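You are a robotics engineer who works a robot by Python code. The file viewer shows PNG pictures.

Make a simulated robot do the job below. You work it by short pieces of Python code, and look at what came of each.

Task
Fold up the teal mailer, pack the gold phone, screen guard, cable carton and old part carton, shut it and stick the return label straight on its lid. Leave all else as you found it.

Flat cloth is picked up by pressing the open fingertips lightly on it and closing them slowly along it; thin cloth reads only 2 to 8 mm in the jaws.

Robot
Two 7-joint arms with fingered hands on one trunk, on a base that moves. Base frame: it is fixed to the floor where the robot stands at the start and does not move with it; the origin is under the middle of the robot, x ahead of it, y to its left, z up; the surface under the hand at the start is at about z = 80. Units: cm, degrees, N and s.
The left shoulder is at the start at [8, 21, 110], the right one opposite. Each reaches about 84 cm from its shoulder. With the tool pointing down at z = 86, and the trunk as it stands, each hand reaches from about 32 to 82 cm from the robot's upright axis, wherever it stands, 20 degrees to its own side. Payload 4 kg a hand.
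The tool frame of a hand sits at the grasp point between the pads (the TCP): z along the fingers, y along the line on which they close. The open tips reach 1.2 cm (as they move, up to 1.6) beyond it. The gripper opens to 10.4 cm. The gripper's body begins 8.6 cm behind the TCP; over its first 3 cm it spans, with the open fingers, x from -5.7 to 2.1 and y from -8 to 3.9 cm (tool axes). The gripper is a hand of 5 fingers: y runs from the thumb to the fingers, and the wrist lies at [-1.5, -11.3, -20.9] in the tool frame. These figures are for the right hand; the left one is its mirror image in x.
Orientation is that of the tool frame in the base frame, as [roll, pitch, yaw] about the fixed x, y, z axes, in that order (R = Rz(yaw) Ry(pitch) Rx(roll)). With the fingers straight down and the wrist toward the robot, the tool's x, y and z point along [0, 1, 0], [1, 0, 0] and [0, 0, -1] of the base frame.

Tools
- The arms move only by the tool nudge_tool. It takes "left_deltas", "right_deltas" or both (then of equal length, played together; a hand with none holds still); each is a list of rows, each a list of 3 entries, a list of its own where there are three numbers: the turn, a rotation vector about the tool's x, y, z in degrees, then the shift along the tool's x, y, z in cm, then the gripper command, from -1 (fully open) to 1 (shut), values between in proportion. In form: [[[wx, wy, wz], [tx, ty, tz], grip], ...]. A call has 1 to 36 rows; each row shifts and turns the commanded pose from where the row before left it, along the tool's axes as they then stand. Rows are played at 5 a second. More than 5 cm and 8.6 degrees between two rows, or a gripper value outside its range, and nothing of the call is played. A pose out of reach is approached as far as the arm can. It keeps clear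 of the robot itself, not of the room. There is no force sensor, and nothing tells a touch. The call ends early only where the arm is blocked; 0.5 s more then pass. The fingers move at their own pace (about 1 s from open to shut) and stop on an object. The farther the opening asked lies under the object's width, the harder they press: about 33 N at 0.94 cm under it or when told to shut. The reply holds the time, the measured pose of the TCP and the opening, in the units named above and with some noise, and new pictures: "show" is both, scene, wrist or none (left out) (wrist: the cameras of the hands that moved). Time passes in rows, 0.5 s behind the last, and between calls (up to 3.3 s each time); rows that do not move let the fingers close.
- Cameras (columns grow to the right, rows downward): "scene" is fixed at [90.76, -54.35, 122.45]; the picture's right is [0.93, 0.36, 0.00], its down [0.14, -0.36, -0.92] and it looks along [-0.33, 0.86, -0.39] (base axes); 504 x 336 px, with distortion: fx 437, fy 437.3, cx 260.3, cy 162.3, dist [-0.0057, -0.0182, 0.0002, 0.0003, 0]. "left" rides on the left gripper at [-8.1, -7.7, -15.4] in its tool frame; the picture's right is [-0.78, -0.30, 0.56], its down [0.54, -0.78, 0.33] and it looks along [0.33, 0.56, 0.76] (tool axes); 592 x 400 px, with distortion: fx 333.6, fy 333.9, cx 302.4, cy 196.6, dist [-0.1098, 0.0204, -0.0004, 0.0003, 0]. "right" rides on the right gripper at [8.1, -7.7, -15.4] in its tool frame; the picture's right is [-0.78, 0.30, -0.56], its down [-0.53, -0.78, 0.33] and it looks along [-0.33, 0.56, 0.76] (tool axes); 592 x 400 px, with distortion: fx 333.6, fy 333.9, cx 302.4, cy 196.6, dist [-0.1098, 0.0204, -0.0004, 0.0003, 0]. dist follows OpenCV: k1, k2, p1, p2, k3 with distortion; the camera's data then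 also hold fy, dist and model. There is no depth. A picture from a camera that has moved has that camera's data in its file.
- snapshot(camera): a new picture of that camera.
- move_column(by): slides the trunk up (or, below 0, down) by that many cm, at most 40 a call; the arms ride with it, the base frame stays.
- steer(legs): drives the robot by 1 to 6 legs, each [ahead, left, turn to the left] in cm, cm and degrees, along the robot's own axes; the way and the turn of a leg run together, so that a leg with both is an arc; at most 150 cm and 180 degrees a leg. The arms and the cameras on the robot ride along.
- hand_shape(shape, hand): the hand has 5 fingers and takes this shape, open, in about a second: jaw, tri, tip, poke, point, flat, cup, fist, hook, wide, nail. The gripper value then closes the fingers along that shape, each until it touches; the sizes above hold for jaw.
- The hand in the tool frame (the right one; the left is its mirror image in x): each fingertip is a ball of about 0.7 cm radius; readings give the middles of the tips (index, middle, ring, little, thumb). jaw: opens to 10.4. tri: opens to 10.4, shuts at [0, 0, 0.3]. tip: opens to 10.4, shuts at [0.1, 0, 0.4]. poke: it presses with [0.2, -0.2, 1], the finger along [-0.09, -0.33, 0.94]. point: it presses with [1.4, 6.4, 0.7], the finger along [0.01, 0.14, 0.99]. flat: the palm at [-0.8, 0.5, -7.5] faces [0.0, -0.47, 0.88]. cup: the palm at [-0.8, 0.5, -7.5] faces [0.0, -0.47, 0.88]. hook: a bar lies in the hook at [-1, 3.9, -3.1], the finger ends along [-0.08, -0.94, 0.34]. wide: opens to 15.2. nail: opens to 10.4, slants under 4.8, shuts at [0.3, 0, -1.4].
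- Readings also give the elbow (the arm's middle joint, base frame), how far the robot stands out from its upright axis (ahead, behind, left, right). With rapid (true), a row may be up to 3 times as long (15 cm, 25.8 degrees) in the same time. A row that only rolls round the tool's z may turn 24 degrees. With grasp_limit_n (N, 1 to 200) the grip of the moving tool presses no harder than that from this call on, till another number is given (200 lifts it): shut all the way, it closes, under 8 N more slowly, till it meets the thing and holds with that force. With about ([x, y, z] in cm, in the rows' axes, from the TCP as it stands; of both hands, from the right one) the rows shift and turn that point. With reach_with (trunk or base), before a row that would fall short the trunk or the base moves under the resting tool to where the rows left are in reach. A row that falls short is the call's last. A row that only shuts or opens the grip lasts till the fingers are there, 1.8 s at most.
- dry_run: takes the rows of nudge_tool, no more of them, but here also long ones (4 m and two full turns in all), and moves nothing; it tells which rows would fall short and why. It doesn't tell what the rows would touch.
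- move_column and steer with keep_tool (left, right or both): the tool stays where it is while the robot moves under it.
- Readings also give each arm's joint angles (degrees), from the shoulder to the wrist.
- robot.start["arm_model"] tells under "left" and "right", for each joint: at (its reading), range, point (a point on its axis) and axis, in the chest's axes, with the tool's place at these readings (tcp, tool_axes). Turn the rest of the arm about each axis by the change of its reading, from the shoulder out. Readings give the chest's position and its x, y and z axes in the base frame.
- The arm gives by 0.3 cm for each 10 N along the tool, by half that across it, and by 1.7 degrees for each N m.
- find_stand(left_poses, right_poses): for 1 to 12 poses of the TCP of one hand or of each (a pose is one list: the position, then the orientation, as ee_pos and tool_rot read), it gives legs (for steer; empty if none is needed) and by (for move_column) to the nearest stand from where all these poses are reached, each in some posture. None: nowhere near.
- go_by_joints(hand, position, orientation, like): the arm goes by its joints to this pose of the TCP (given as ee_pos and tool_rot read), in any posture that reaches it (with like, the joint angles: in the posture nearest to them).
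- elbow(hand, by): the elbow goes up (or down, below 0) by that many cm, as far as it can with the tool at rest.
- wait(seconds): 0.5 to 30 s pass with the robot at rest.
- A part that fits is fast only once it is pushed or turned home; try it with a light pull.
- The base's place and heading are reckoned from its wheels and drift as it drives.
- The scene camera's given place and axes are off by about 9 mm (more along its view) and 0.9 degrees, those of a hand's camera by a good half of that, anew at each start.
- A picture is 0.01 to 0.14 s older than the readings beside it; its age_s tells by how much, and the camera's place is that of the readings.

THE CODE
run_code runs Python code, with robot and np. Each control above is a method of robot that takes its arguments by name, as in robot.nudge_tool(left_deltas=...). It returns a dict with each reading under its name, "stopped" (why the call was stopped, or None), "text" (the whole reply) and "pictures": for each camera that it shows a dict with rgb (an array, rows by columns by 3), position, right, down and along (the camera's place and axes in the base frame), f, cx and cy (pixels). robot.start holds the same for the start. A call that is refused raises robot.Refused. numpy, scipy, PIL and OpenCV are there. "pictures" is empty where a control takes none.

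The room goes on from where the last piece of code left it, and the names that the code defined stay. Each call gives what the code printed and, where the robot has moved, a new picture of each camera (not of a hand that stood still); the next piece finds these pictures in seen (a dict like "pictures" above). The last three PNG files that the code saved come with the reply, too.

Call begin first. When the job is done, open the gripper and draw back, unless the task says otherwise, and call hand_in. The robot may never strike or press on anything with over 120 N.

Request:
begin()

```text
The code runs in /workdir/runs/start0.
clock: 0.0
left_ee_pos: [36.1, 39.25, 101.17]
left_tool_rot: [-179.8, -0.2, 90.1]
left_opening: 10.38
left_shape: jaw
left_fingertips: [[-0.59, 5.75, 0.28], [1.11, 5.84, 0.51], [2.8, 6.03, -0.04], [4.3, 5.76, -1.91], [0.0, -5.89, 0.16]]
left_joint angles: [79.9, 66.1, -30.7, 118.7, 74.2, -116.8, 12.8]
left_elbow: [12.05, 47.82, 96.17]
right_ee_pos: [54.36, 7.78, 101.32]
right_tool_rot: [180.0, 0.1, 90.0]
right_opening: 10.35
right_shape: jaw
right_fingertips: [[0.58, 5.85, 0.24], [-1.1, 5.88, 0.39], [-2.75, 6.04, -0.04], [-4.34, 5.69, -1.94], [0.01, -5.93, 0.21]]
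right_joint angles: [-22.2, 71.3, -24.5, 77.2, 2.0, -114.9, 38.7]
right_elbow: [34.13, -11.34, 98.84]
trunk travel left (down, up): [-47.5, 36.5]
robot x, y, heading: [0.36, 0.01, 0.1]
stands out: [61.9, 27.0, 55.2, 28.3]
chest position: [1.46, 1.25, 110.19]
chest axes: [[0.9999, -0.0003, -0.0121], [0.0001, 0.9999, -0.0101], [0.0121, 0.0101, 0.9999]]
at 0 s; pictures: scene, right, left
```

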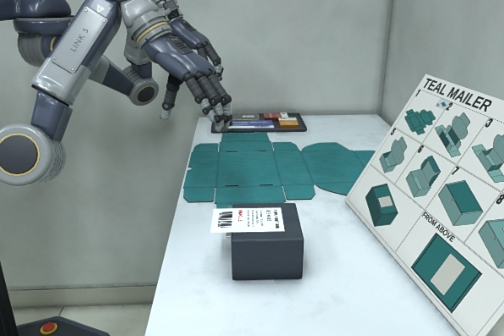

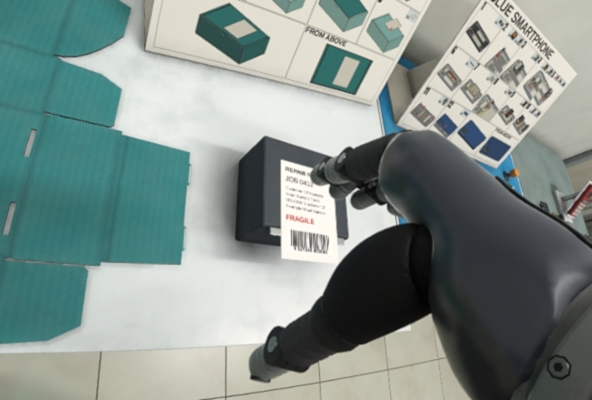

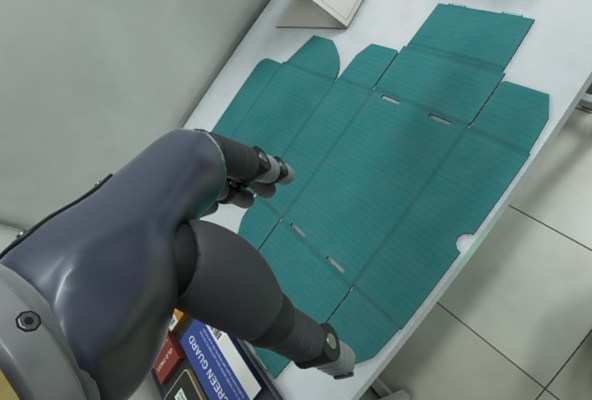

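```python
import numpy as np, cv2
from PIL import Image
s=robot.start
print(s.keys())
for k,v in s.items():
    if k not in('pictures','text'): print(k,v)
for k,p in s['pictures'].items():
    print(k,{a:b for a,b in p.items() if a!='rgb'})
def save(img,name,sc=2,box=None):
    if box: img=img[box[1]:box[3],box[0]:box[2]]
    im=cv2.resize(img,None,fx=sc,fy=sc,interpolation=cv2.INTER_CUBIC)
    Image.fromarray(im).save(name)
save(s['pictures']['scene']['rgb'],'a.png',3)
save(s['pictures']['scene']['rgb'],'b.png',5,(330,60,504,336))
save(s['pictures']['right']['rgb'],'c.png',2.5)
```

```text
dict_keys(['stopped', 'text', 'clock', 'left_ee_pos', 'left_tool_rot', 'left_opening', 'left_shape', 'left_fingertips', 'left_joint angles', 'left_elbow', 'right_ee_pos', 'right_tool_rot', 'right_opening', 'right_shape', 'right_fingertips', 'right_joint angles', 'right_elbow', 'trunk travel left (down, up)', 'robot x, y, heading', 'stands out', 'chest position', 'chest axes', 'pictures', 'arm_model'])
stopped None
clock 0.0
left_ee_pos [36.1, 39.25, 101.17]
left_tool_rot [-179.8, -0.2, 90.1]
left_opening 10.38
left_shape jaw
left_fingertips [[-0.59, 5.75, 0.28], [1.11, 5.84, 0.51], [2.8, 6.03, -0.04], [4.3, 5.76, -1.91], [0.0, -5.89, 0.16]]
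left_joint angles [79.9, 66.1, -30.7, 118.7, 74.2, -116.8, 12.8]
left_elbow [12.05, 47.82, 96.17]
right_ee_pos [54.36, 7.78, 101.32]
right_tool_rot [180.0, 0.1, 90.0]
right_opening 10.35
right_shape jaw
right_fingertips [[0.58, 5.85, 0.24], [-1.1, 5.88, 0.39], [-2.75, 6.04, -0.04], [-4.34, 5.69, -1.94], [0.01, -5.93, 0.21]]
right_joint angles [-22.2, 71.3, -24.5, 77.2, 2.0, -114.9, 38.7]
right_elbow [34.13, -11.34, 98.84]
trunk travel left (down, up) [-47.5, 36.5]
robot x, y, heading [0.36, 0.01, 0.1]
stands out [61.9, 27.0, 55.2, 28.3]
chest position [1.46, 1.25, 110.19]
chest axes [[0.9999, -0.0003, -0.0121], [0.0001, 0.9999, -0.0101], [0.0121, 0.0101, 0.9999]]
arm_model {'left': {'at': [79.9, 66.05, -30.68, 118.69, 74.17, -116.77, 12.8], 'range': [[-107.0, 107.0], [-66.0, 124.0], [-147.0, 147.0], [2.0, 147.0], [-164.0, 164.0], [-115.0, 115.0], [-172.0, 172.0]], 'point': [[6.59, 19.82, 7.17], [6.67, 19.89, 0.17], [8.16, 28.03, -3.39], [10.51, 46.51, -13.27], [13.6, 42.6, -4.82], [21.89, 38.15, 13.28], [26.22, 38.29, 7.77]], 'axis': [[-0.0121, -0.0101, 0.9999], [0.9845, -0.1754, 0.0101], [-0.165, -0.9038, 0.3949], [0.816, -0.35, -0.46], [-0.4067, 0.2179, -0.8872], [-0.1726, -0.972, -0.1596], [-0.6177, -0.0193, 0.7862]], 'slides': [False, False, False, False, False, False, False], 'tcp': [33.66, 37.16, -7.44], 'tool_axes': [[-0.0016, 0.9997, 0.0233], [0.9998, 0.0011, 0.0201], [0.0201, 0.0234, -0.9995]]}, 'right': {'at': [-22.24, 71.32, -24.51, 77.24, 1.96, -114.86, 38.73], 'range': [[-107.0, 107.0], [-66.0, 124.0], [-147.0, 147.0], [2.0, 147.0], [-164.0, 164.0], [-115.0, 115.0], [-172.0, 172.0]], 'point': [[6.59, -22.18, 6.74], [6.68, -22.11, -0.26], [14.6, -18.85, -3.01], [32.89, -12.22, -11.17], [34.04, -7.4, -2.71], [40.04, 3.89, 13.18], [44.38, 3.99, 7.69]], 'axis':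 [[0.0121, 0.0101, -0.9999], [0.3786, -0.9255, -0.0048], [0.8806, 0.3618, -0.306], [0.4627, -0.7958, 0.3906], [0.2941, 0.5535, 0.7792], [0.4911, -0.7869, 0.3736], [0.6203, 0.0148, -0.7842]], 'slides': [False, False, False, False, False, False, False], 'tcp': [51.87, 5.78, -7.44], 'tool_axes': [[-0.0005, 0.9998, 0.0185], [0.9997, 0.0, 0.0234], [0.0234, 0.0185, -0.9996]]}}
scene {'position': array([ 90.76, -54.35, 122.45]), 'right': array([0.9348, 0.3552, 0.    ]), 'down': array([ 0.1382, -0.3637, -0.9212]), 'along': array([-0.3272,  0.8611, -0.389 ]), 'f': 437.0, 'cx': 260.3, 'cy': 162.3, 'fy': 437.3, 'dist': array([-0.0057, -0.0182,  0.0002,  0.0003,  0.    ]), 'model': 'radial', 'age_s': 0.093}
right {'position': array([ 46.58,  15.75, 116.88]), 'right': array([ 0.2954, -0.7751,  0.5585]), 'down': array([-0.7774, -0.5349, -0.3312]), 'along': array([ 0.5554, -0.3363, -0.7605]), 'f': 333.6, 'cx': 302.4, 'cy': 196.6, 'fy': 333.9, 'dist': array([-0.1098,  0.0204, -0.0004,  0.0003,  0.    ]), 'model': 'radial', 'age_s': 0.075}
left {'position': array([ 28.62,  31.06, 116.7 ]), 'right': array([-0.2959, -0.7744, -0.5592]), 'down': array([-0.7791,  0.5344, -0.3279]), 'along': array([ 0.5527,  0.3386, -0.7615]), 'f': 333.6, 'cx': 302.4, 'cy': 196.6, 'fy': 333.9, 'dist': array([-0.1098,  0.0204, -0.0004,  0.0003,  0.    ]), 'model': 'radial', 'age_s': 0.095}
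at 0 s; pictures: a.png, b.png, c.png
```

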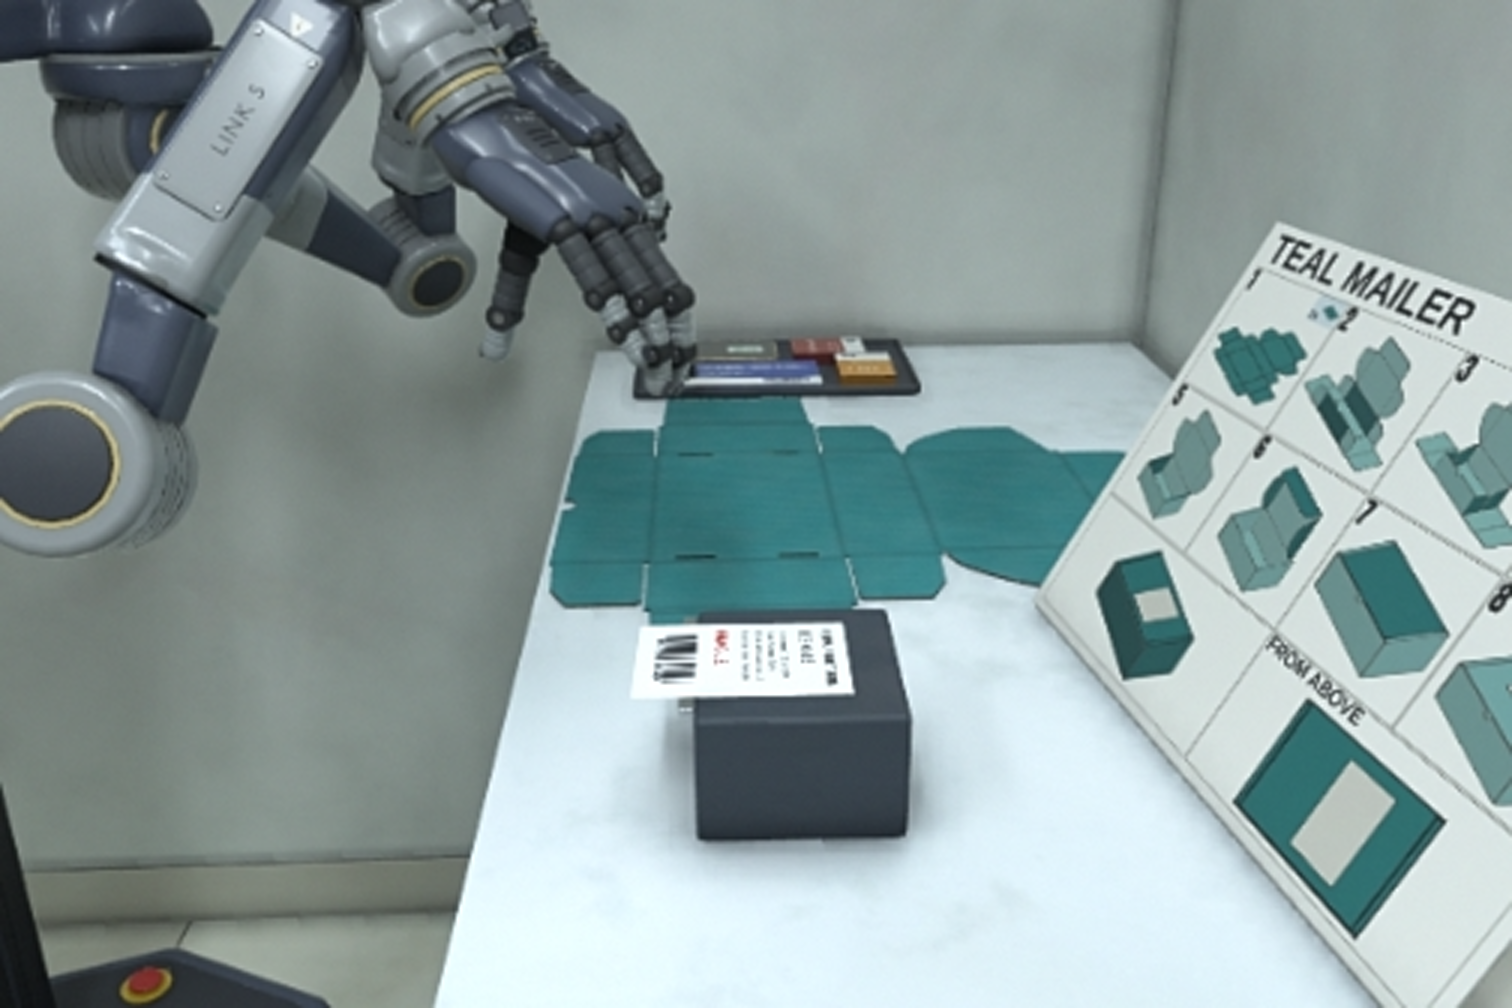

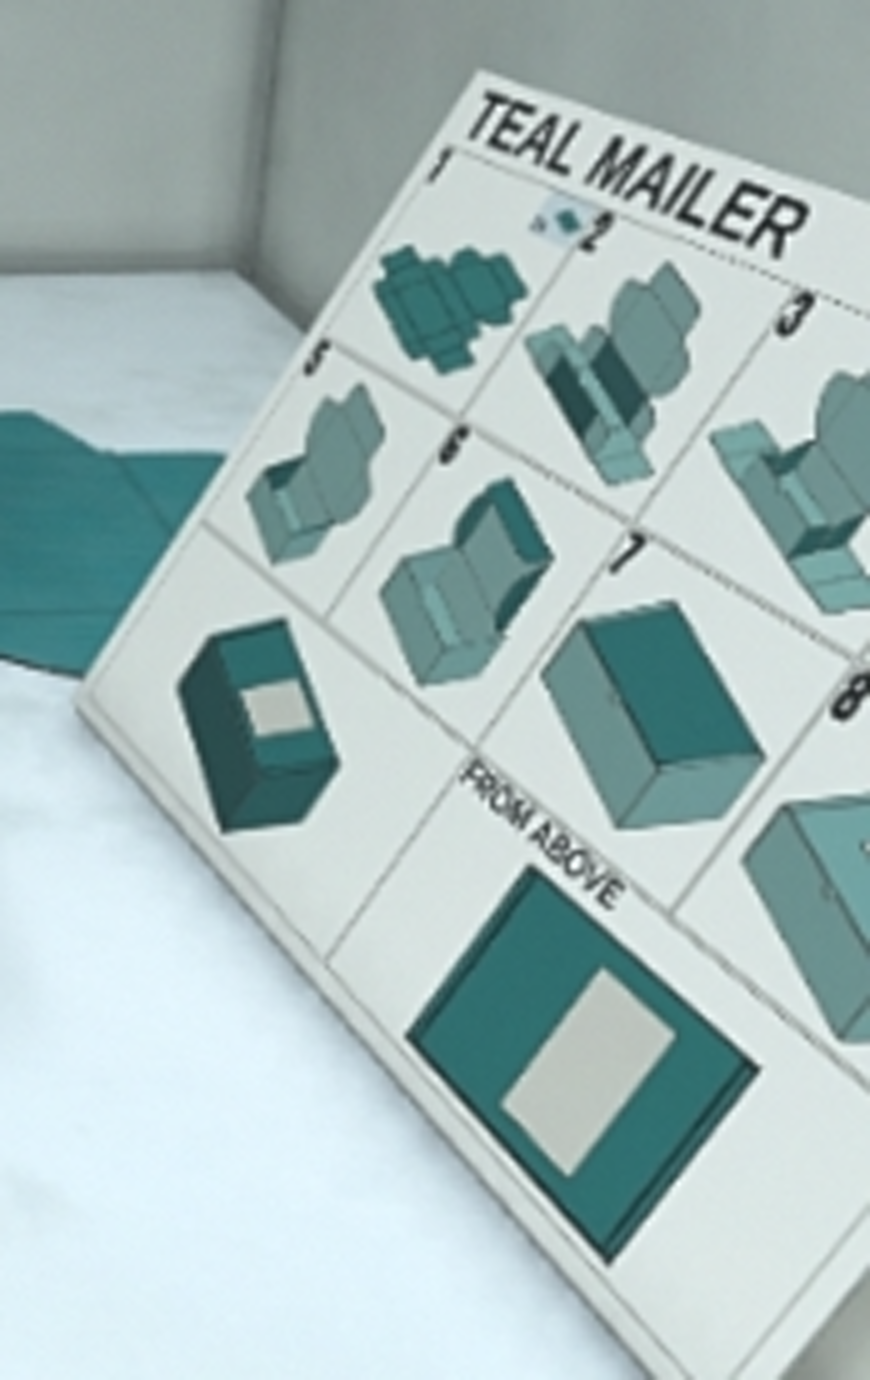

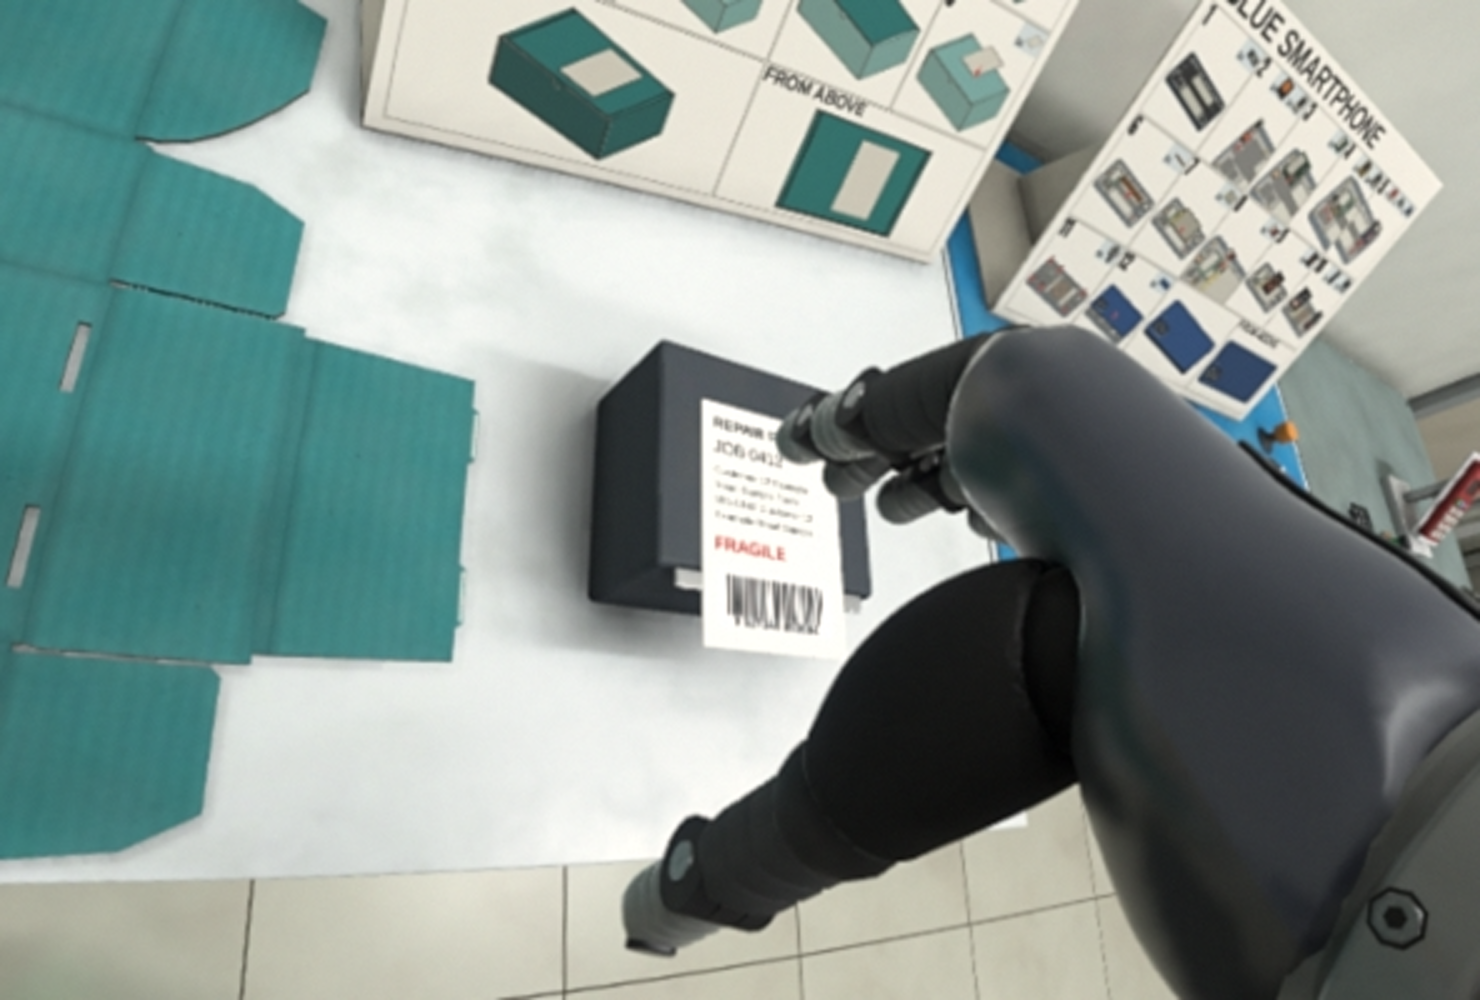

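```python
from scipy.spatial.transform import Rotation as Rot, Slerp
def rpy2R(r): return Rot.from_euler('xyz',r,degrees=True).as_matrix()
def R2rpy(R): return Rot.from_matrix(R).as_euler('xyz',degrees=True)
def camR(p): return np.stack([p['right'],p['down'],p['along']],0)
def Kof(p): return np.array([[p['f'],0,p['cx']],[0,p['fy'],p['cy']],[0,0,1.]])
def proj(p,P):
    P=np.asarray(P,float).reshape(-1,3)
    c=(P-p['position'])@camR(p).T
    z=c[:,2]; x=c[:,0]/z; y=c[:,1]/z
    k1,k2,p1,p2,k3=p['dist']; r2=x*x+y*y
    f=1+k1*r2+k2*r2*r2+k3*r2**3
    xd=x*f+2*p1*x*y+p2*(r2+2*x*x); yd=y*f+p1*(r2+2*y*y)+2*p2*x*y
    u=np.stack([xd*p['f']+p['cx'],yd*p['fy']+p['cy']],1)
    u[(z<=0.5)|(r2>2.2)]=-1e4
    return u
def ray(p,uv):
    uv=np.asarray(uv,float).reshape(-1,1,2)
    n=cv2.undistortPointsIter(uv,Kof(p),np.array(p['dist']),None,None,(cv2.TERM_CRITERIA_COUNT|cv2.TERM_CRITERIA_EPS,50,1e-9)).reshape(-1,2)
    d=np.c_[n,np.ones(len(n))]@camR(p)
    return d/np.linalg.norm(d,axis=1,keepdims=True)
def hit(p,uv,z=80.,ax=2):
    d=ray(p,uv); t=(z-p['position'][ax])/d[:,ax]
    return p['position']+d*t[:,None]
def tri(*pairs):
    A=np.zeros((3,3));b=np.zeros(3);L=[]
    for p,uv in pairs:
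        d=ray(p,uv)[0];M=np.eye(3)-np.outer(d,d);A+=M;b+=M@p['position'];L.append((M,p['position']))
    X=np.linalg.solve(A,b)
    return X,[round(float(np.linalg.norm(M@(X-o))),2) for M,o in L]
def top(p,name,xr=(35,105),yr=(-25,85),z=80.,sc=12,grid=5):
    # picture: up = +x, left = +y
    H=int((xr[1]-xr[0])*sc);W=int((yr[1]-yr[0])*sc)
    xs=xr[1]-(np.arange(H))/sc; ys=yr[1]-(np.arange(W))/sc
    X,Y=np.meshgrid(xs,ys,indexing='ij')
    u=proj(p,np.stack([X,Y,np.full_like(X,z)],-1)).reshape(H,W,2).astype(np.float32)
    im=cv2.remap(p['rgb'],u[...,0],u[...,1],cv2.INTER_CUBIC)
    if grid:
        ov=im.copy()
        for x in range(int(np.ceil(xr[0]/grid)*grid),int(xr[1])+1,grid):
            r=int(round((xr[1]-x)*sc));cv2.line(ov,(0,r),(W,r),(255,255,0),1);cv2.putText(im,str(x),(2,r-2),0,0.5,(255,0,0),1);cv2.putText(ov,str(x),(2,r-2),0,0.5,(255,0,0),1)
        for y in range(int(np.ceil(yr[0]/grid)*grid),int(yr[1])+1,grid):
            c=int(round((yr[1]-y)*sc));cv2.line(ov,(c,0),(c,H),(255,255,0),1);cv2.putText(im,str(y),(c+2,14),0,0.5,(255,0,0),1);cv2.putText(ov,str(y),(c+2,14),0,0.5,(255,0,0),1)
        im=cv2.addWeighted(im,0.7,ov,0.3,0)
    if name: Image.fromarray(im).save(name)
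    return im
P0=s['pictures']
top(P0['scene'],'a.png');top(P0['left'],'b.png');top(P0['right'],'c.png')
```

```text
at 0 s; pictures: a.png, b.png, c.png
```

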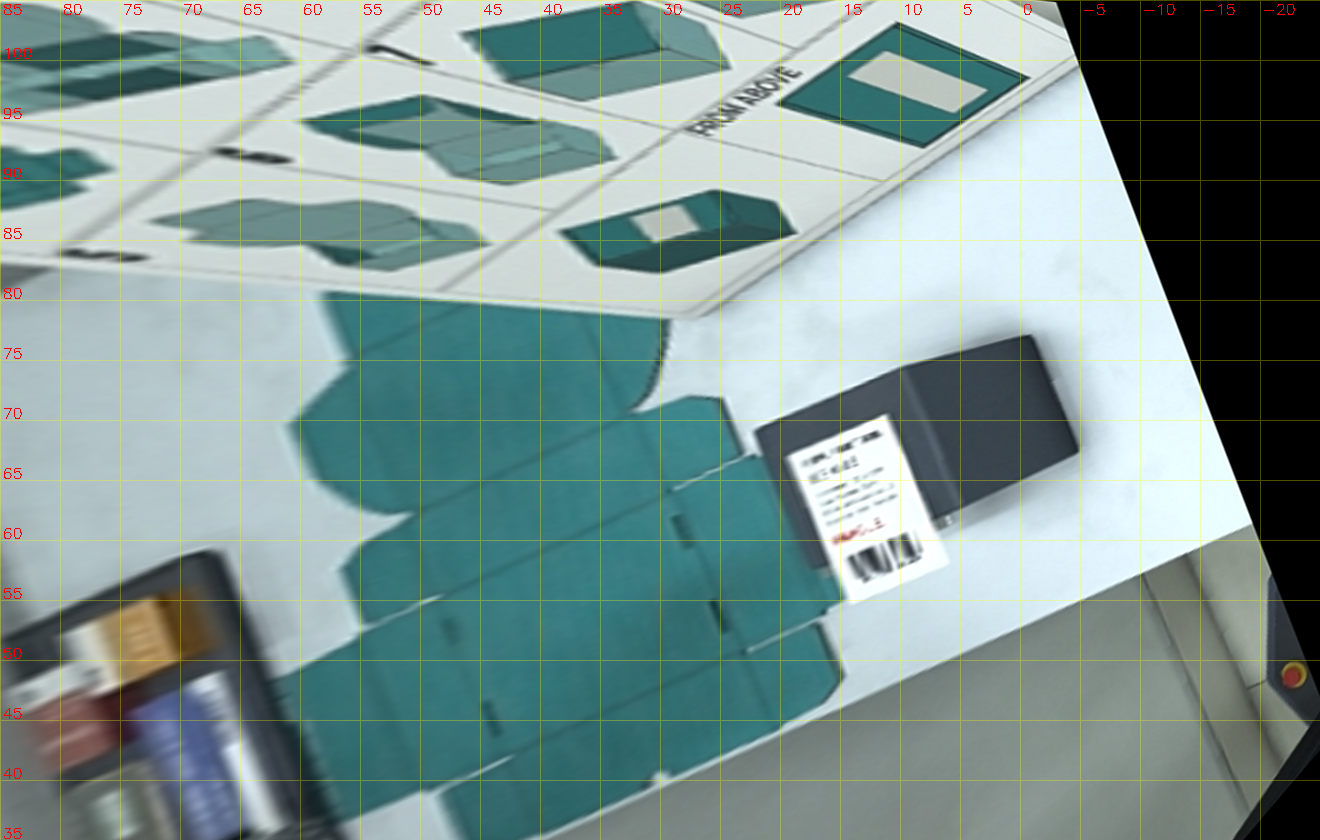

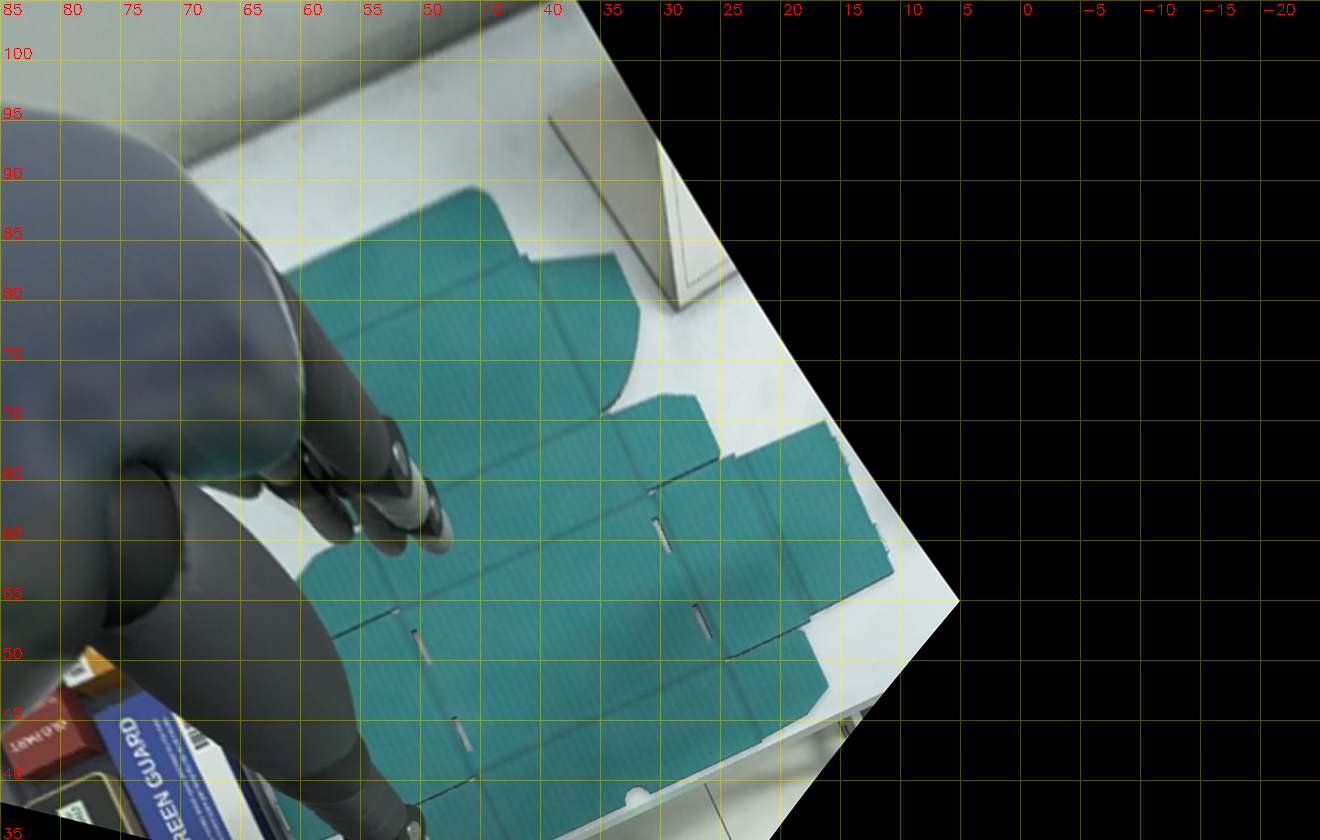

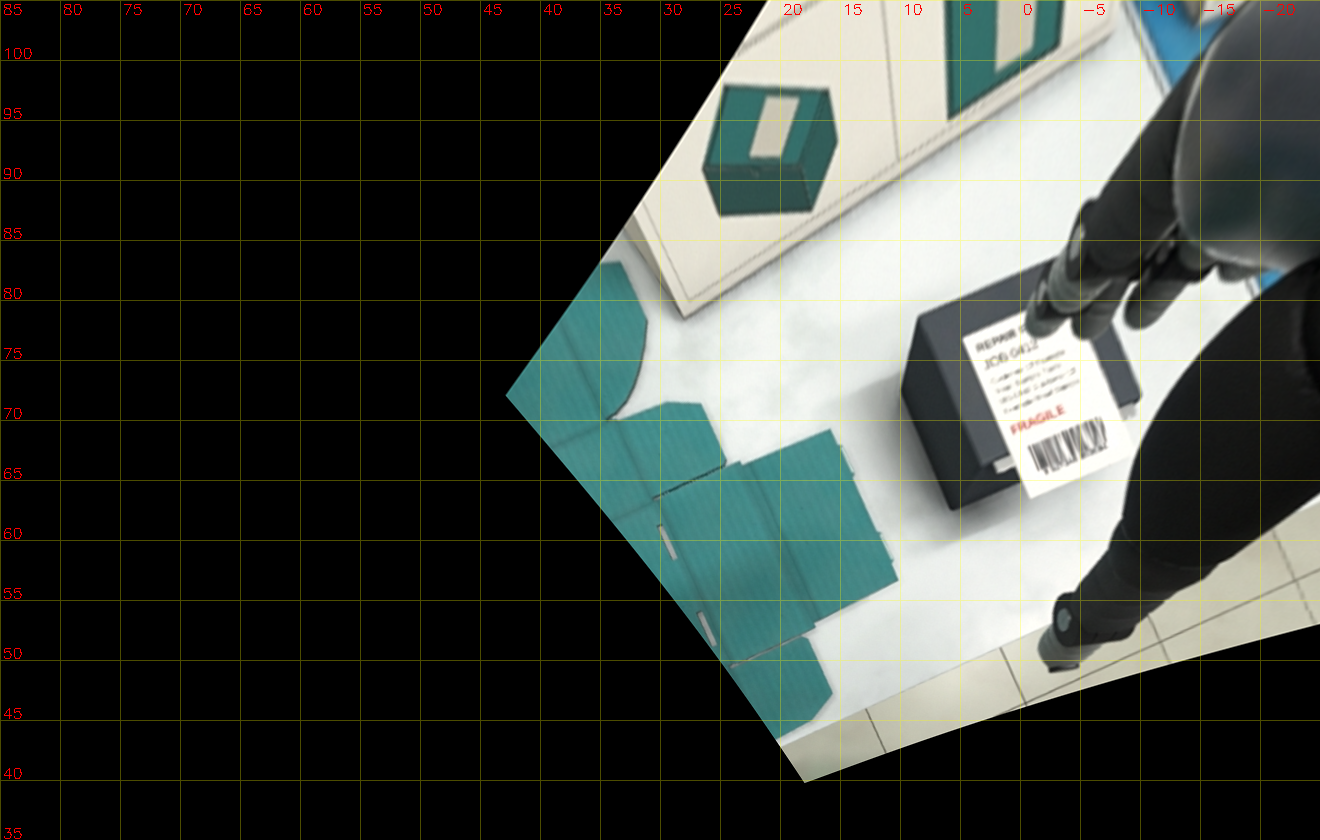

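```python
ps=P0['scene']
print(hit(ps,[(198,115),(377,114),(145,335),(211,132),(307,131),(302,113)]))
print(hit(P0['left'],[(592,75),(375,380),(278,0),(180,118)]))
print(hit(P0['right'],[(0,352),(410,330),(378,104)]))
H={'L':'left','R':'right'}
last=dict(s)
CMD={}; GR={'L':-1.,'R':-1.}
def meas(h,r=None):
    r=r or last
    return np.array(r[H[h]+'_ee_pos'],float),rpy2R(r[H[h]+'_tool_rot'])
def sync(h=None):
    for k in ([h] if h else 'LR'): CMD[k]=meas(k)
sync()
def rotang(A,B): return np.degrees(np.linalg.norm(Rot.from_matrix(A.T@B).as_rotvec()))
r=robot.dry_run(right_deltas=[[[0,0,-8],[0,0,0],-1]]*5)
print(r['text'])
print(robot.find_stand(right_poses=[[60,0,105,180,0,130]])['text'])
help(robot)
```

```text
[[ 20.99691095  70.33459149  80.        ]
 [ 77.05198024  92.8993337   80.        ]
 [ 61.48097869 -19.24349033  80.        ]
 [ 33.02115022  56.12728786  80.        ]
 [ 59.59255013  67.20811905  80.        ]
 [ 53.0076696   85.00201599  80.        ]]
[[ 46.95097595  11.61523034  80.        ]
 [ 29.99687958  47.05827487  80.        ]
 [103.13938527  36.05063531  80.        ]
 [ 94.62984306  69.88160846  80.        ]]
[[ 42.83607088  20.0062249   80.        ]
 [ 63.87022898 -26.45202793  80.        ]
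 [104.17217676  -9.15162587  80.        ]]
every row is in reach
right fingertips at the last pose, as now bent (base frame): [[58.2, 11.8, 101.0], [59.4, 10.6, 100.9], [60.5, 9.3, 101.3], [61.3, 8.0, 103.2], [49.6, 3.9, 101.1]]
legs: []
by: 10.0
Help on Robot in module __main__ object:

class Robot(builtins.object)
 |  Methods defined here:
 |
 |  __getattr__(self, name)
 |
 |  __init__(self)
 |      Initialize self.  See help(type(self)) for accurate signature.
 |
 |  ----------------------------------------------------------------------
 |  Data descriptors defined here:
 |
 |  __dict__
 |      dictionary for instance variables
 |
 |  __weakref__
 |      list of weak references to the object
 |
 |  ----------------------------------------------------------------------
 |  Data and other attributes defined here:
 |
 |  Refused = <class '__main__.Refused'>
at 0 s; pictures: scene
```

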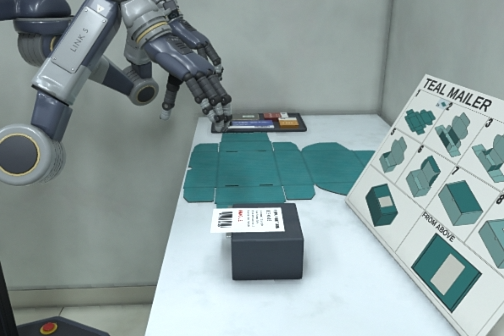

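```python
TH=24.5
def Rz(a): return Rot.from_euler('z',a,degrees=True).as_matrix()
def Ry(a): return Rot.from_euler('y',a,degrees=True).as_matrix()
def Rx(a): return Rot.from_euler('x',a,degrees=True).as_matrix()
print(hit(ps,[(20,308),(150,304)],0)@Rz(TH))
print(hit(ps,[(198,115),(377,114),(145,335),(211,132),(307,131),(302,113)])@Rz(TH))
def upd(r):
    global last
    last=r
    return r
def rows_for(h,wps,step,astep):
    pass
def plan(targets,step=2.5,astep=6.,n=None):
    # targets: dict h -> list of (p,R,g); lists have equal length
    hs=list(targets); m=len(targets[hs[0]])
    cur={h:(CMD[h][0].copy(),CMD[h][1].copy(),GR[h]) for h in hs}
    out={h:[] for h in hs}; poses={h:[] for h in hs}
    for i in range(m):
        k=1; tg={}
        for h in hs:
            p,R,g=targets[h][i]
            p=cur[h][0] if p is None else np.array(p,float); R=cur[h][1] if R is None else R; g=cur[h][2] if g is None else g
            tg[h]=(p,R,g)
            k=max(k,int(np.ceil(np.linalg.norm(p-cur[h][0])/step-1e-6)),int(np.ceil(rotang(cur[h][1],R)/astep-1e-6)))
        if n: k=max(k,n)
        for h in hs:
            p0,R0,g0=cur[h]; p,R,g=tg[h]
            w=Rot.from_matrix(R0.T@R).as_rotvec(); pp,Rp=p0,R0
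            for j in range(1,k+1):
                pj=p0+(p-p0)*j/k; Rj=R0@Rot.from_rotvec(w*j/k).as_matrix(); gj=g0+(g-g0)*j/k
                out[h].append([np.degrees(w/k).tolist(),(Rp.T@(pj-pp)).tolist(),float(np.clip(gj,-1,1))])
                poses[h].append((pj,Rj,gj)); pp,Rp=pj,Rj
            cur[h]=tg[h]
    return out,poses
def status(hs='LR'):
    for h in hs:
        p,R=meas(h); 
        print(h,'pos',np.round(p,2),'err',np.round(p-CMD[h][0],2),'aerr %.1f'%rotang(R,CMD[h][1]),'open',last[H[h]+'_opening'],'j',last[H[h]+'_joint angles'],'elb',last[H[h]+'_elbow'])
def run(targets,step=2.5,astep=6.,n=None,quiet=False,**kw):
    out,poses=plan(targets,step,astep,n)
    N=len(next(iter(out.values())))
    for i in range(0,N,36):
        r=upd(robot.nudge_tool(**{H[h]+'_deltas':out[h][i:i+36] for h in out},**kw))
        for h in out:
            pj,Rj,gj=poses[h][min(i+36,N)-1]; CMD[h]=(pj,Rj); GR[h]=gj
        if r['stopped']:
            print('STOPPED',r['stopped']); 
            if not quiet: status(list(out))
            for h in out: sync(h)
            return False
    if not quiet: status(list(out))
    return True
def dry(targets):
    out,poses=plan(targets,1000,1000)
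    r=robot.dry_run(**{H[h]+'_deltas':out[h] for h in out}); return r['text']
r=upd(robot.move_column(by=12)); print(r['text']); sync()
```

```text
[[-2.79054117e+01  5.76814522e+01  0.00000000e+00]
 [ 2.42549311e+01  5.70080996e+01  1.42108547e-14]]
[[ 48.27365558  55.29447717  80.        ]
 [108.63904379  52.58186022  80.        ]
 [ 47.96516409 -43.00657733  80.        ]
 [ 53.32357482  37.38001033  80.        ]
 [ 82.09766547  36.44415758  80.        ]
 [ 83.48468804  55.36662011  80.        ]]
clock: 2.1
left_ee_pos: [36.14, 39.29, 113.02]
left_tool_rot: [-179.7, -0.3, 90.1]
left_opening: 10.38
left_shape: jaw
left_fingertips: [[-0.59, 5.75, 0.28], [1.11, 5.84, 0.51], [2.8, 6.03, -0.04], [4.3, 5.76, -1.91], [0.0, -5.89, 0.16]]
left_joint angles: [80.1, 65.8, -30.8, 119.0, 74.1, -116.9, 12.8]
left_elbow: [11.37, 47.43, 108.09]
right_ee_pos: [54.34, 7.73, 113.28]
right_tool_rot: [-179.9, 0.2, 90.0]
right_opening: 10.35
right_shape: jaw
right_fingertips: [[0.58, 5.85, 0.24], [-1.1, 5.88, 0.39], [-2.75, 6.04, -0.04], [-4.34, 5.69, -1.94], [0.01, -5.93, 0.21]]
right_joint angles: [-22.1, 71.0, -24.5, 77.8, 1.8, -115.2, 38.6]
right_elbow: [34.14, -11.37, 110.32]
trunk travel left (down, up): [-59.5, 24.5]
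robot x, y, heading: [0.36, 0.01, 0.1]
stands out: [62.0, 27.0, 55.3, 28.2]
chest position: [1.51, 1.32, 122.04]
chest axes: [[0.9999, -0.0003, -0.0122], [0.0002, 0.9999, -0.0101], [0.0122, 0.0101, 0.9999]]
at 2 s; pictures: scene, right, left
```

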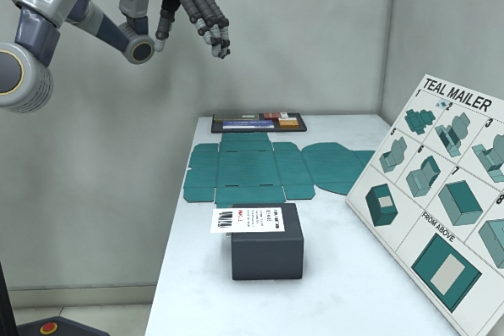

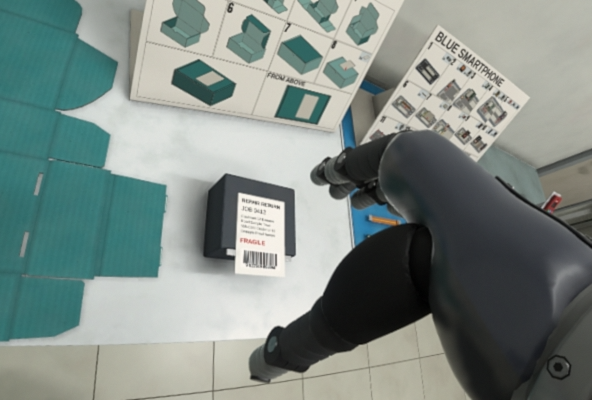

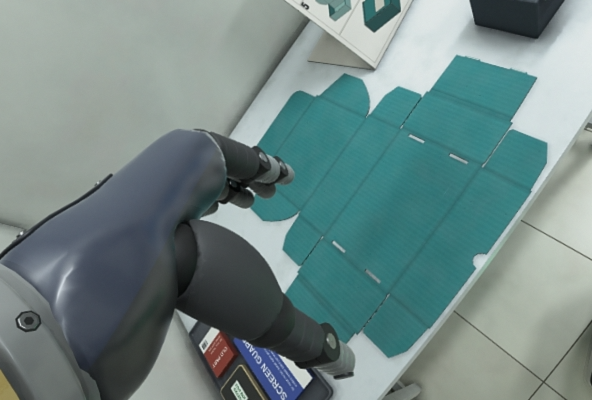

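```python
Rd=rpy2R([180,0,90])
R1=Rz(30)@Ry(-25)@Rd
print(dry({'R':[([64,2,113],R1,None)]}))
run({'R':[([64,2,113],R1,None)]},step=4,astep=8)
p=robot.snapshot(camera='right')['pictures']['right']; save(p['rgb'],'a.png',2.5)
```

```text
every row is in reach
right fingertips at the last pose, as now bent (base frame): [[68.2, 5.1, 115.2], [69.1, 3.7, 115.2], [69.8, 2.2, 115.6], [69.7, 0.4, 117.2], [59.3, -0.7, 110.4]]
R pos [ 63.95   2.11 112.98] err [-0.05  0.11 -0.02] aerr 0.2 open 10.41 j [-2.5, 56.2, -19.3, 87.4, 22.3, -76.5, 2.2] elb [32.07, -20.78, 103.63]
at 4 s; pictures: scene, right, a.png
```

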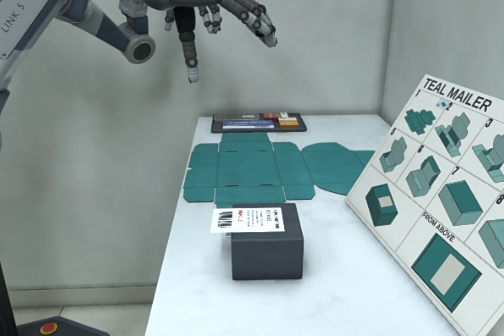

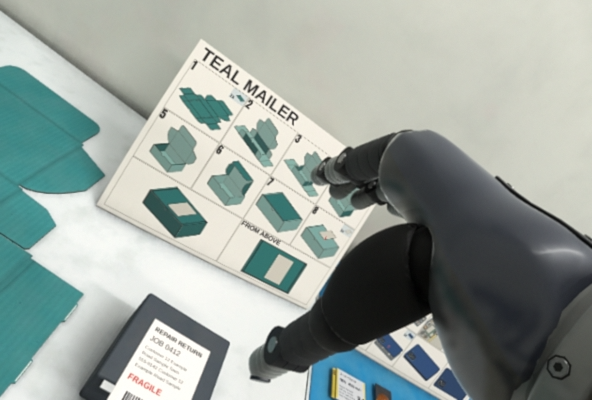

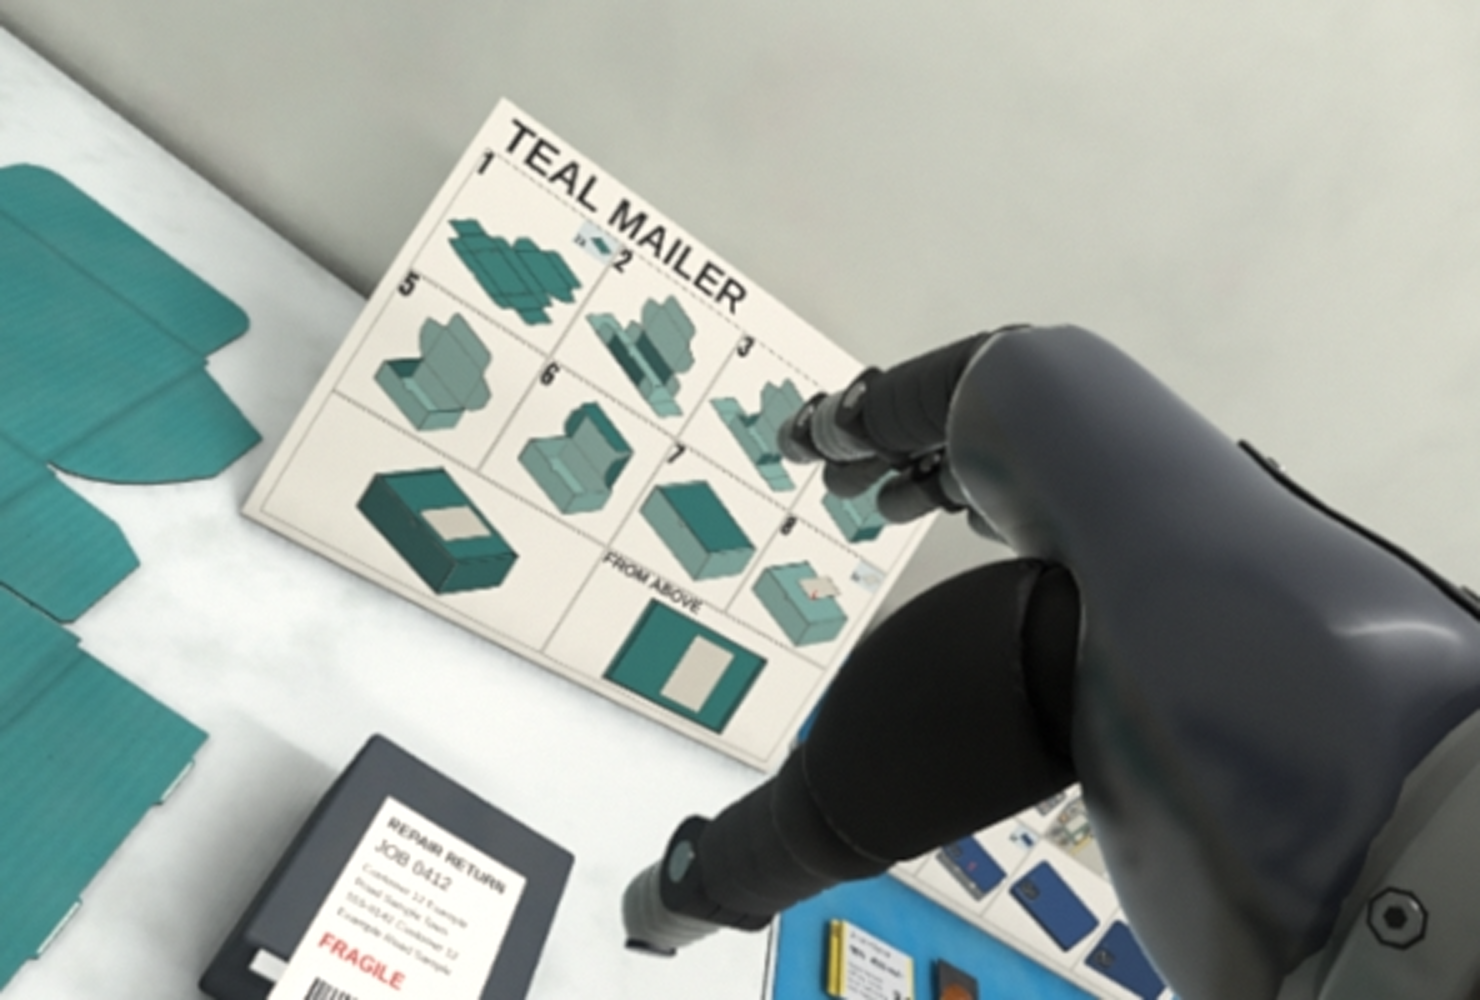

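```python
pb1=p
R1=Rz(12)@Ry(-22)@Rd
print(dry({'R':[([79,-2,108],R1,None)]}))
run({'R':[([79,-2,108],R1,None)]},step=4,astep=8)
p=robot.snapshot(camera='right')['pictures']['right']; pb2=p; save(p['rgb'],'a.png',2.5)
```

```text
every row is in reach
right fingertips at the last pose, as now bent (base frame): [[84.0, -0.3, 110.0], [84.5, -2.0, 109.9], [84.7, -3.7, 110.3], [84.2, -5.3, 112.0], [73.5, -3.2, 105.6]]
R pos [ 78.95  -1.98 108.08] err [-0.05  0.02  0.08] aerr 0.1 open 10.41 j [-6.4, 69.4, -17.9, 47.3, 9.5, -55.4, 9.8] elb [35.22, -18.59, 109.76]
at 5 s; pictures: scene, right, a.png
```

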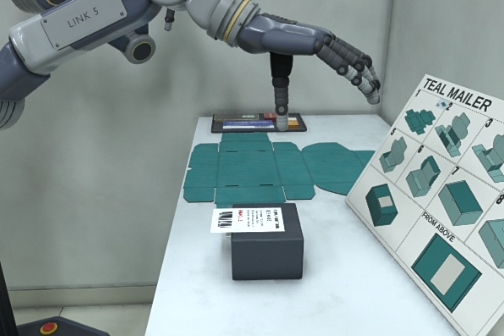

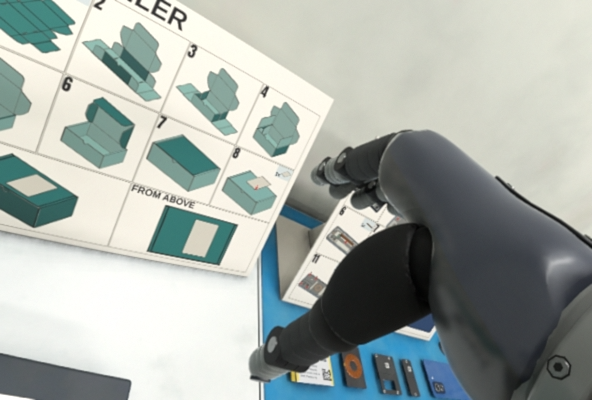

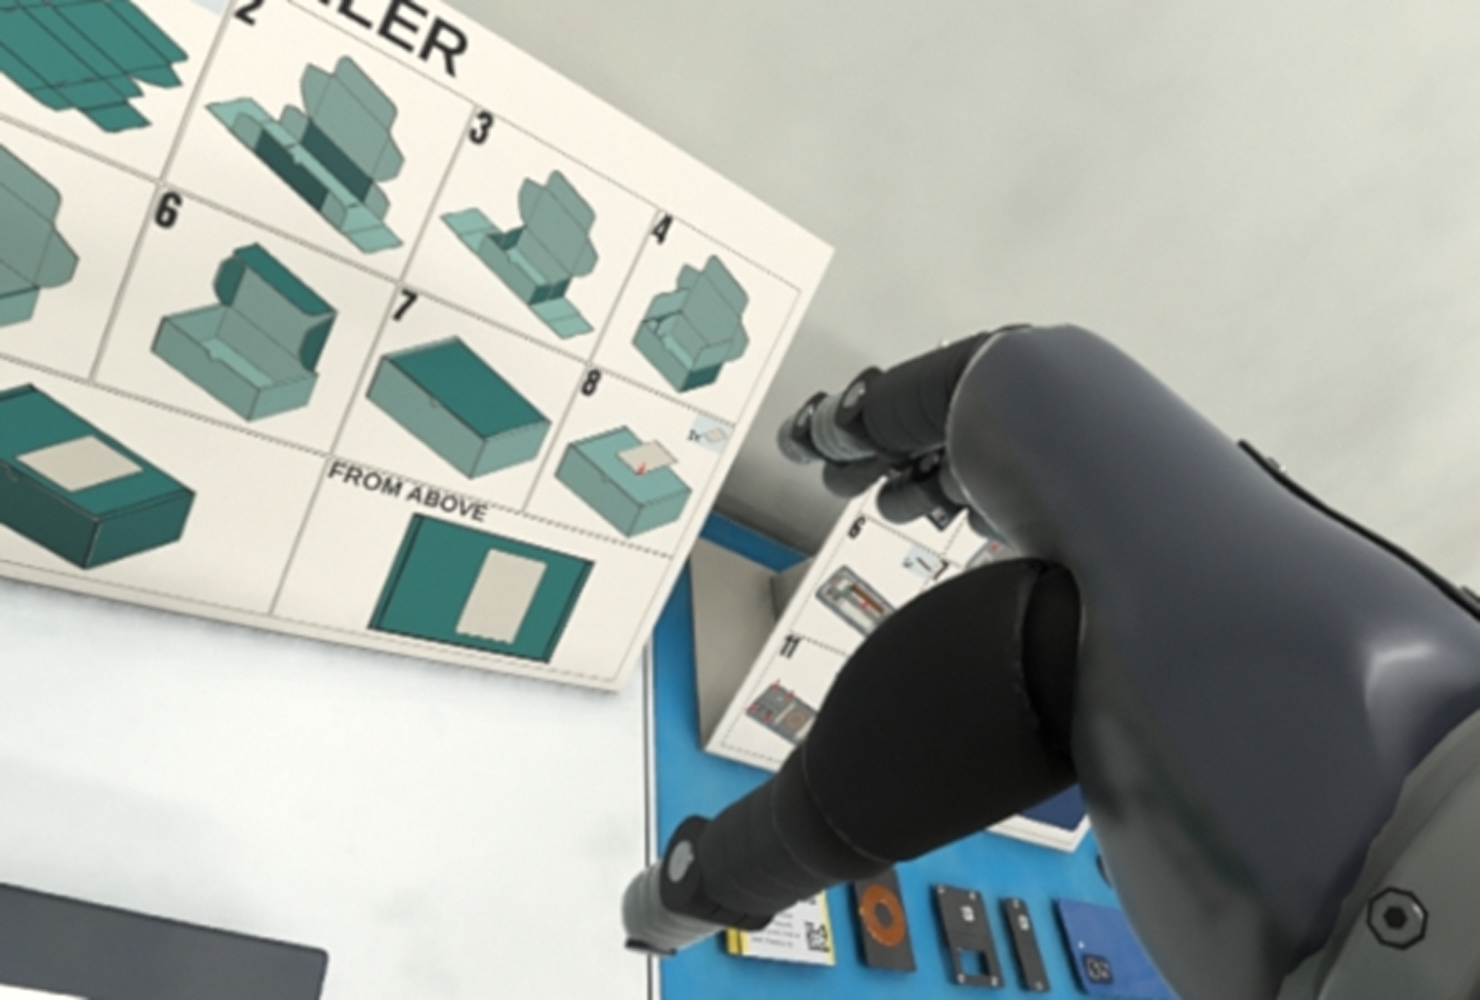

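```python
run({'R':[([50,-12,112],Rd,None)],'L':[([48,26,112],Rd,None)]},step=4,astep=8)
print(last['stands out'])
```

```text
R pos [ 49.81 -12.08 112.06] err [-0.19 -0.08  0.06] aerr 0.5 open 10.41 j [25.8, 70.4, -44.8, 109.5, 41.1, -116.9, 46.2] elb [32.29, -34.13, 110.5]
L pos [ 47.97  25.74 112.13] err [-0.03 -0.26  0.13] aerr 0.2 open 10.38 j [59.0, 81.7, -55.4, 113.3, 66.0, -99.1, 41.7] elb [21.83, 47.33, 116.63]
[57.4, 27.0, 55.8, 40.6]
at 8 s; pictures: scene, right, left
```

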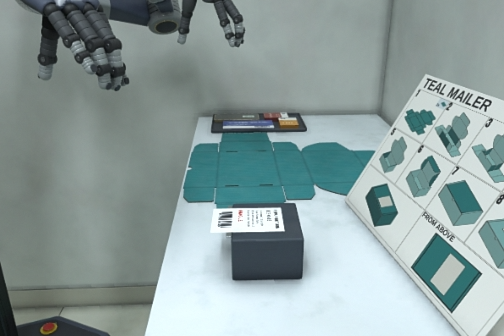

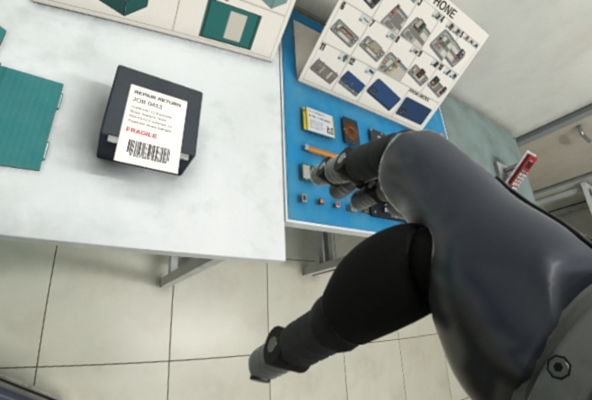

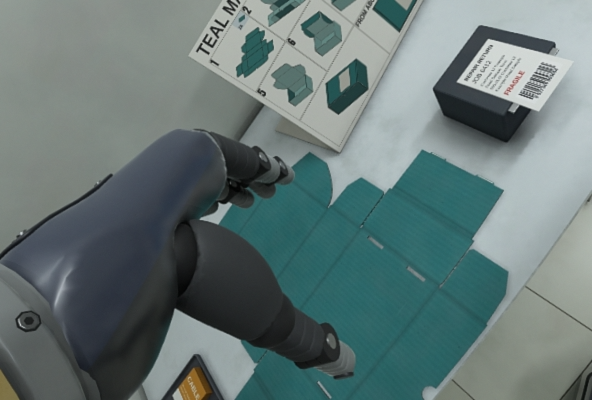

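```python
Rp=Ry(-10)@Rd
run({'R':[([50,-14,100],Rp,None)],'L':[([50,20,100],Rp,None)]},step=4,astep=8)
r=upd(robot.elbow(hand='left',by=-10)); status(); print(last['stands out'],last['chest position'])
```

```text
R pos [ 50.01 -14.11  99.95] err [ 0.01 -0.11 -0.05] aerr 0.1 open 10.41 j [48.0, 51.4, -74.8, 120.7, 20.6, -89.9, 48.8] elb [21.97, -39.35, 102.77]
L pos [ 49.82  19.77 100.21] err [-0.18 -0.23  0.21] aerr 0.2 open 10.38 j [58.2, 62.1, -80.8, 121.6, 30.7, -83.2, 52.0] elb [20.19, 44.43, 107.86]
L pos [ 49.83  19.74 100.16] err [-0.17 -0.26  0.16] aerr 0.1 open 10.38 j [47.3, 38.2, -59.2, 121.6, 17.2, -93.1, 28.6] elb [18.53, 35.44, 98.09]
R pos [ 50.   -14.15  99.97] err [ 0.   -0.15 -0.03] aerr 0.1 open 10.41 j [47.8, 51.5, -74.6, 120.7, 20.7, -90.1, 48.9] elb [22.31, -39.56, 102.96]
[57.1, 27.0, 42.9, 45.9] [1.47, 1.0, 122.16]
at 12 s; pictures: scene, right, left
```

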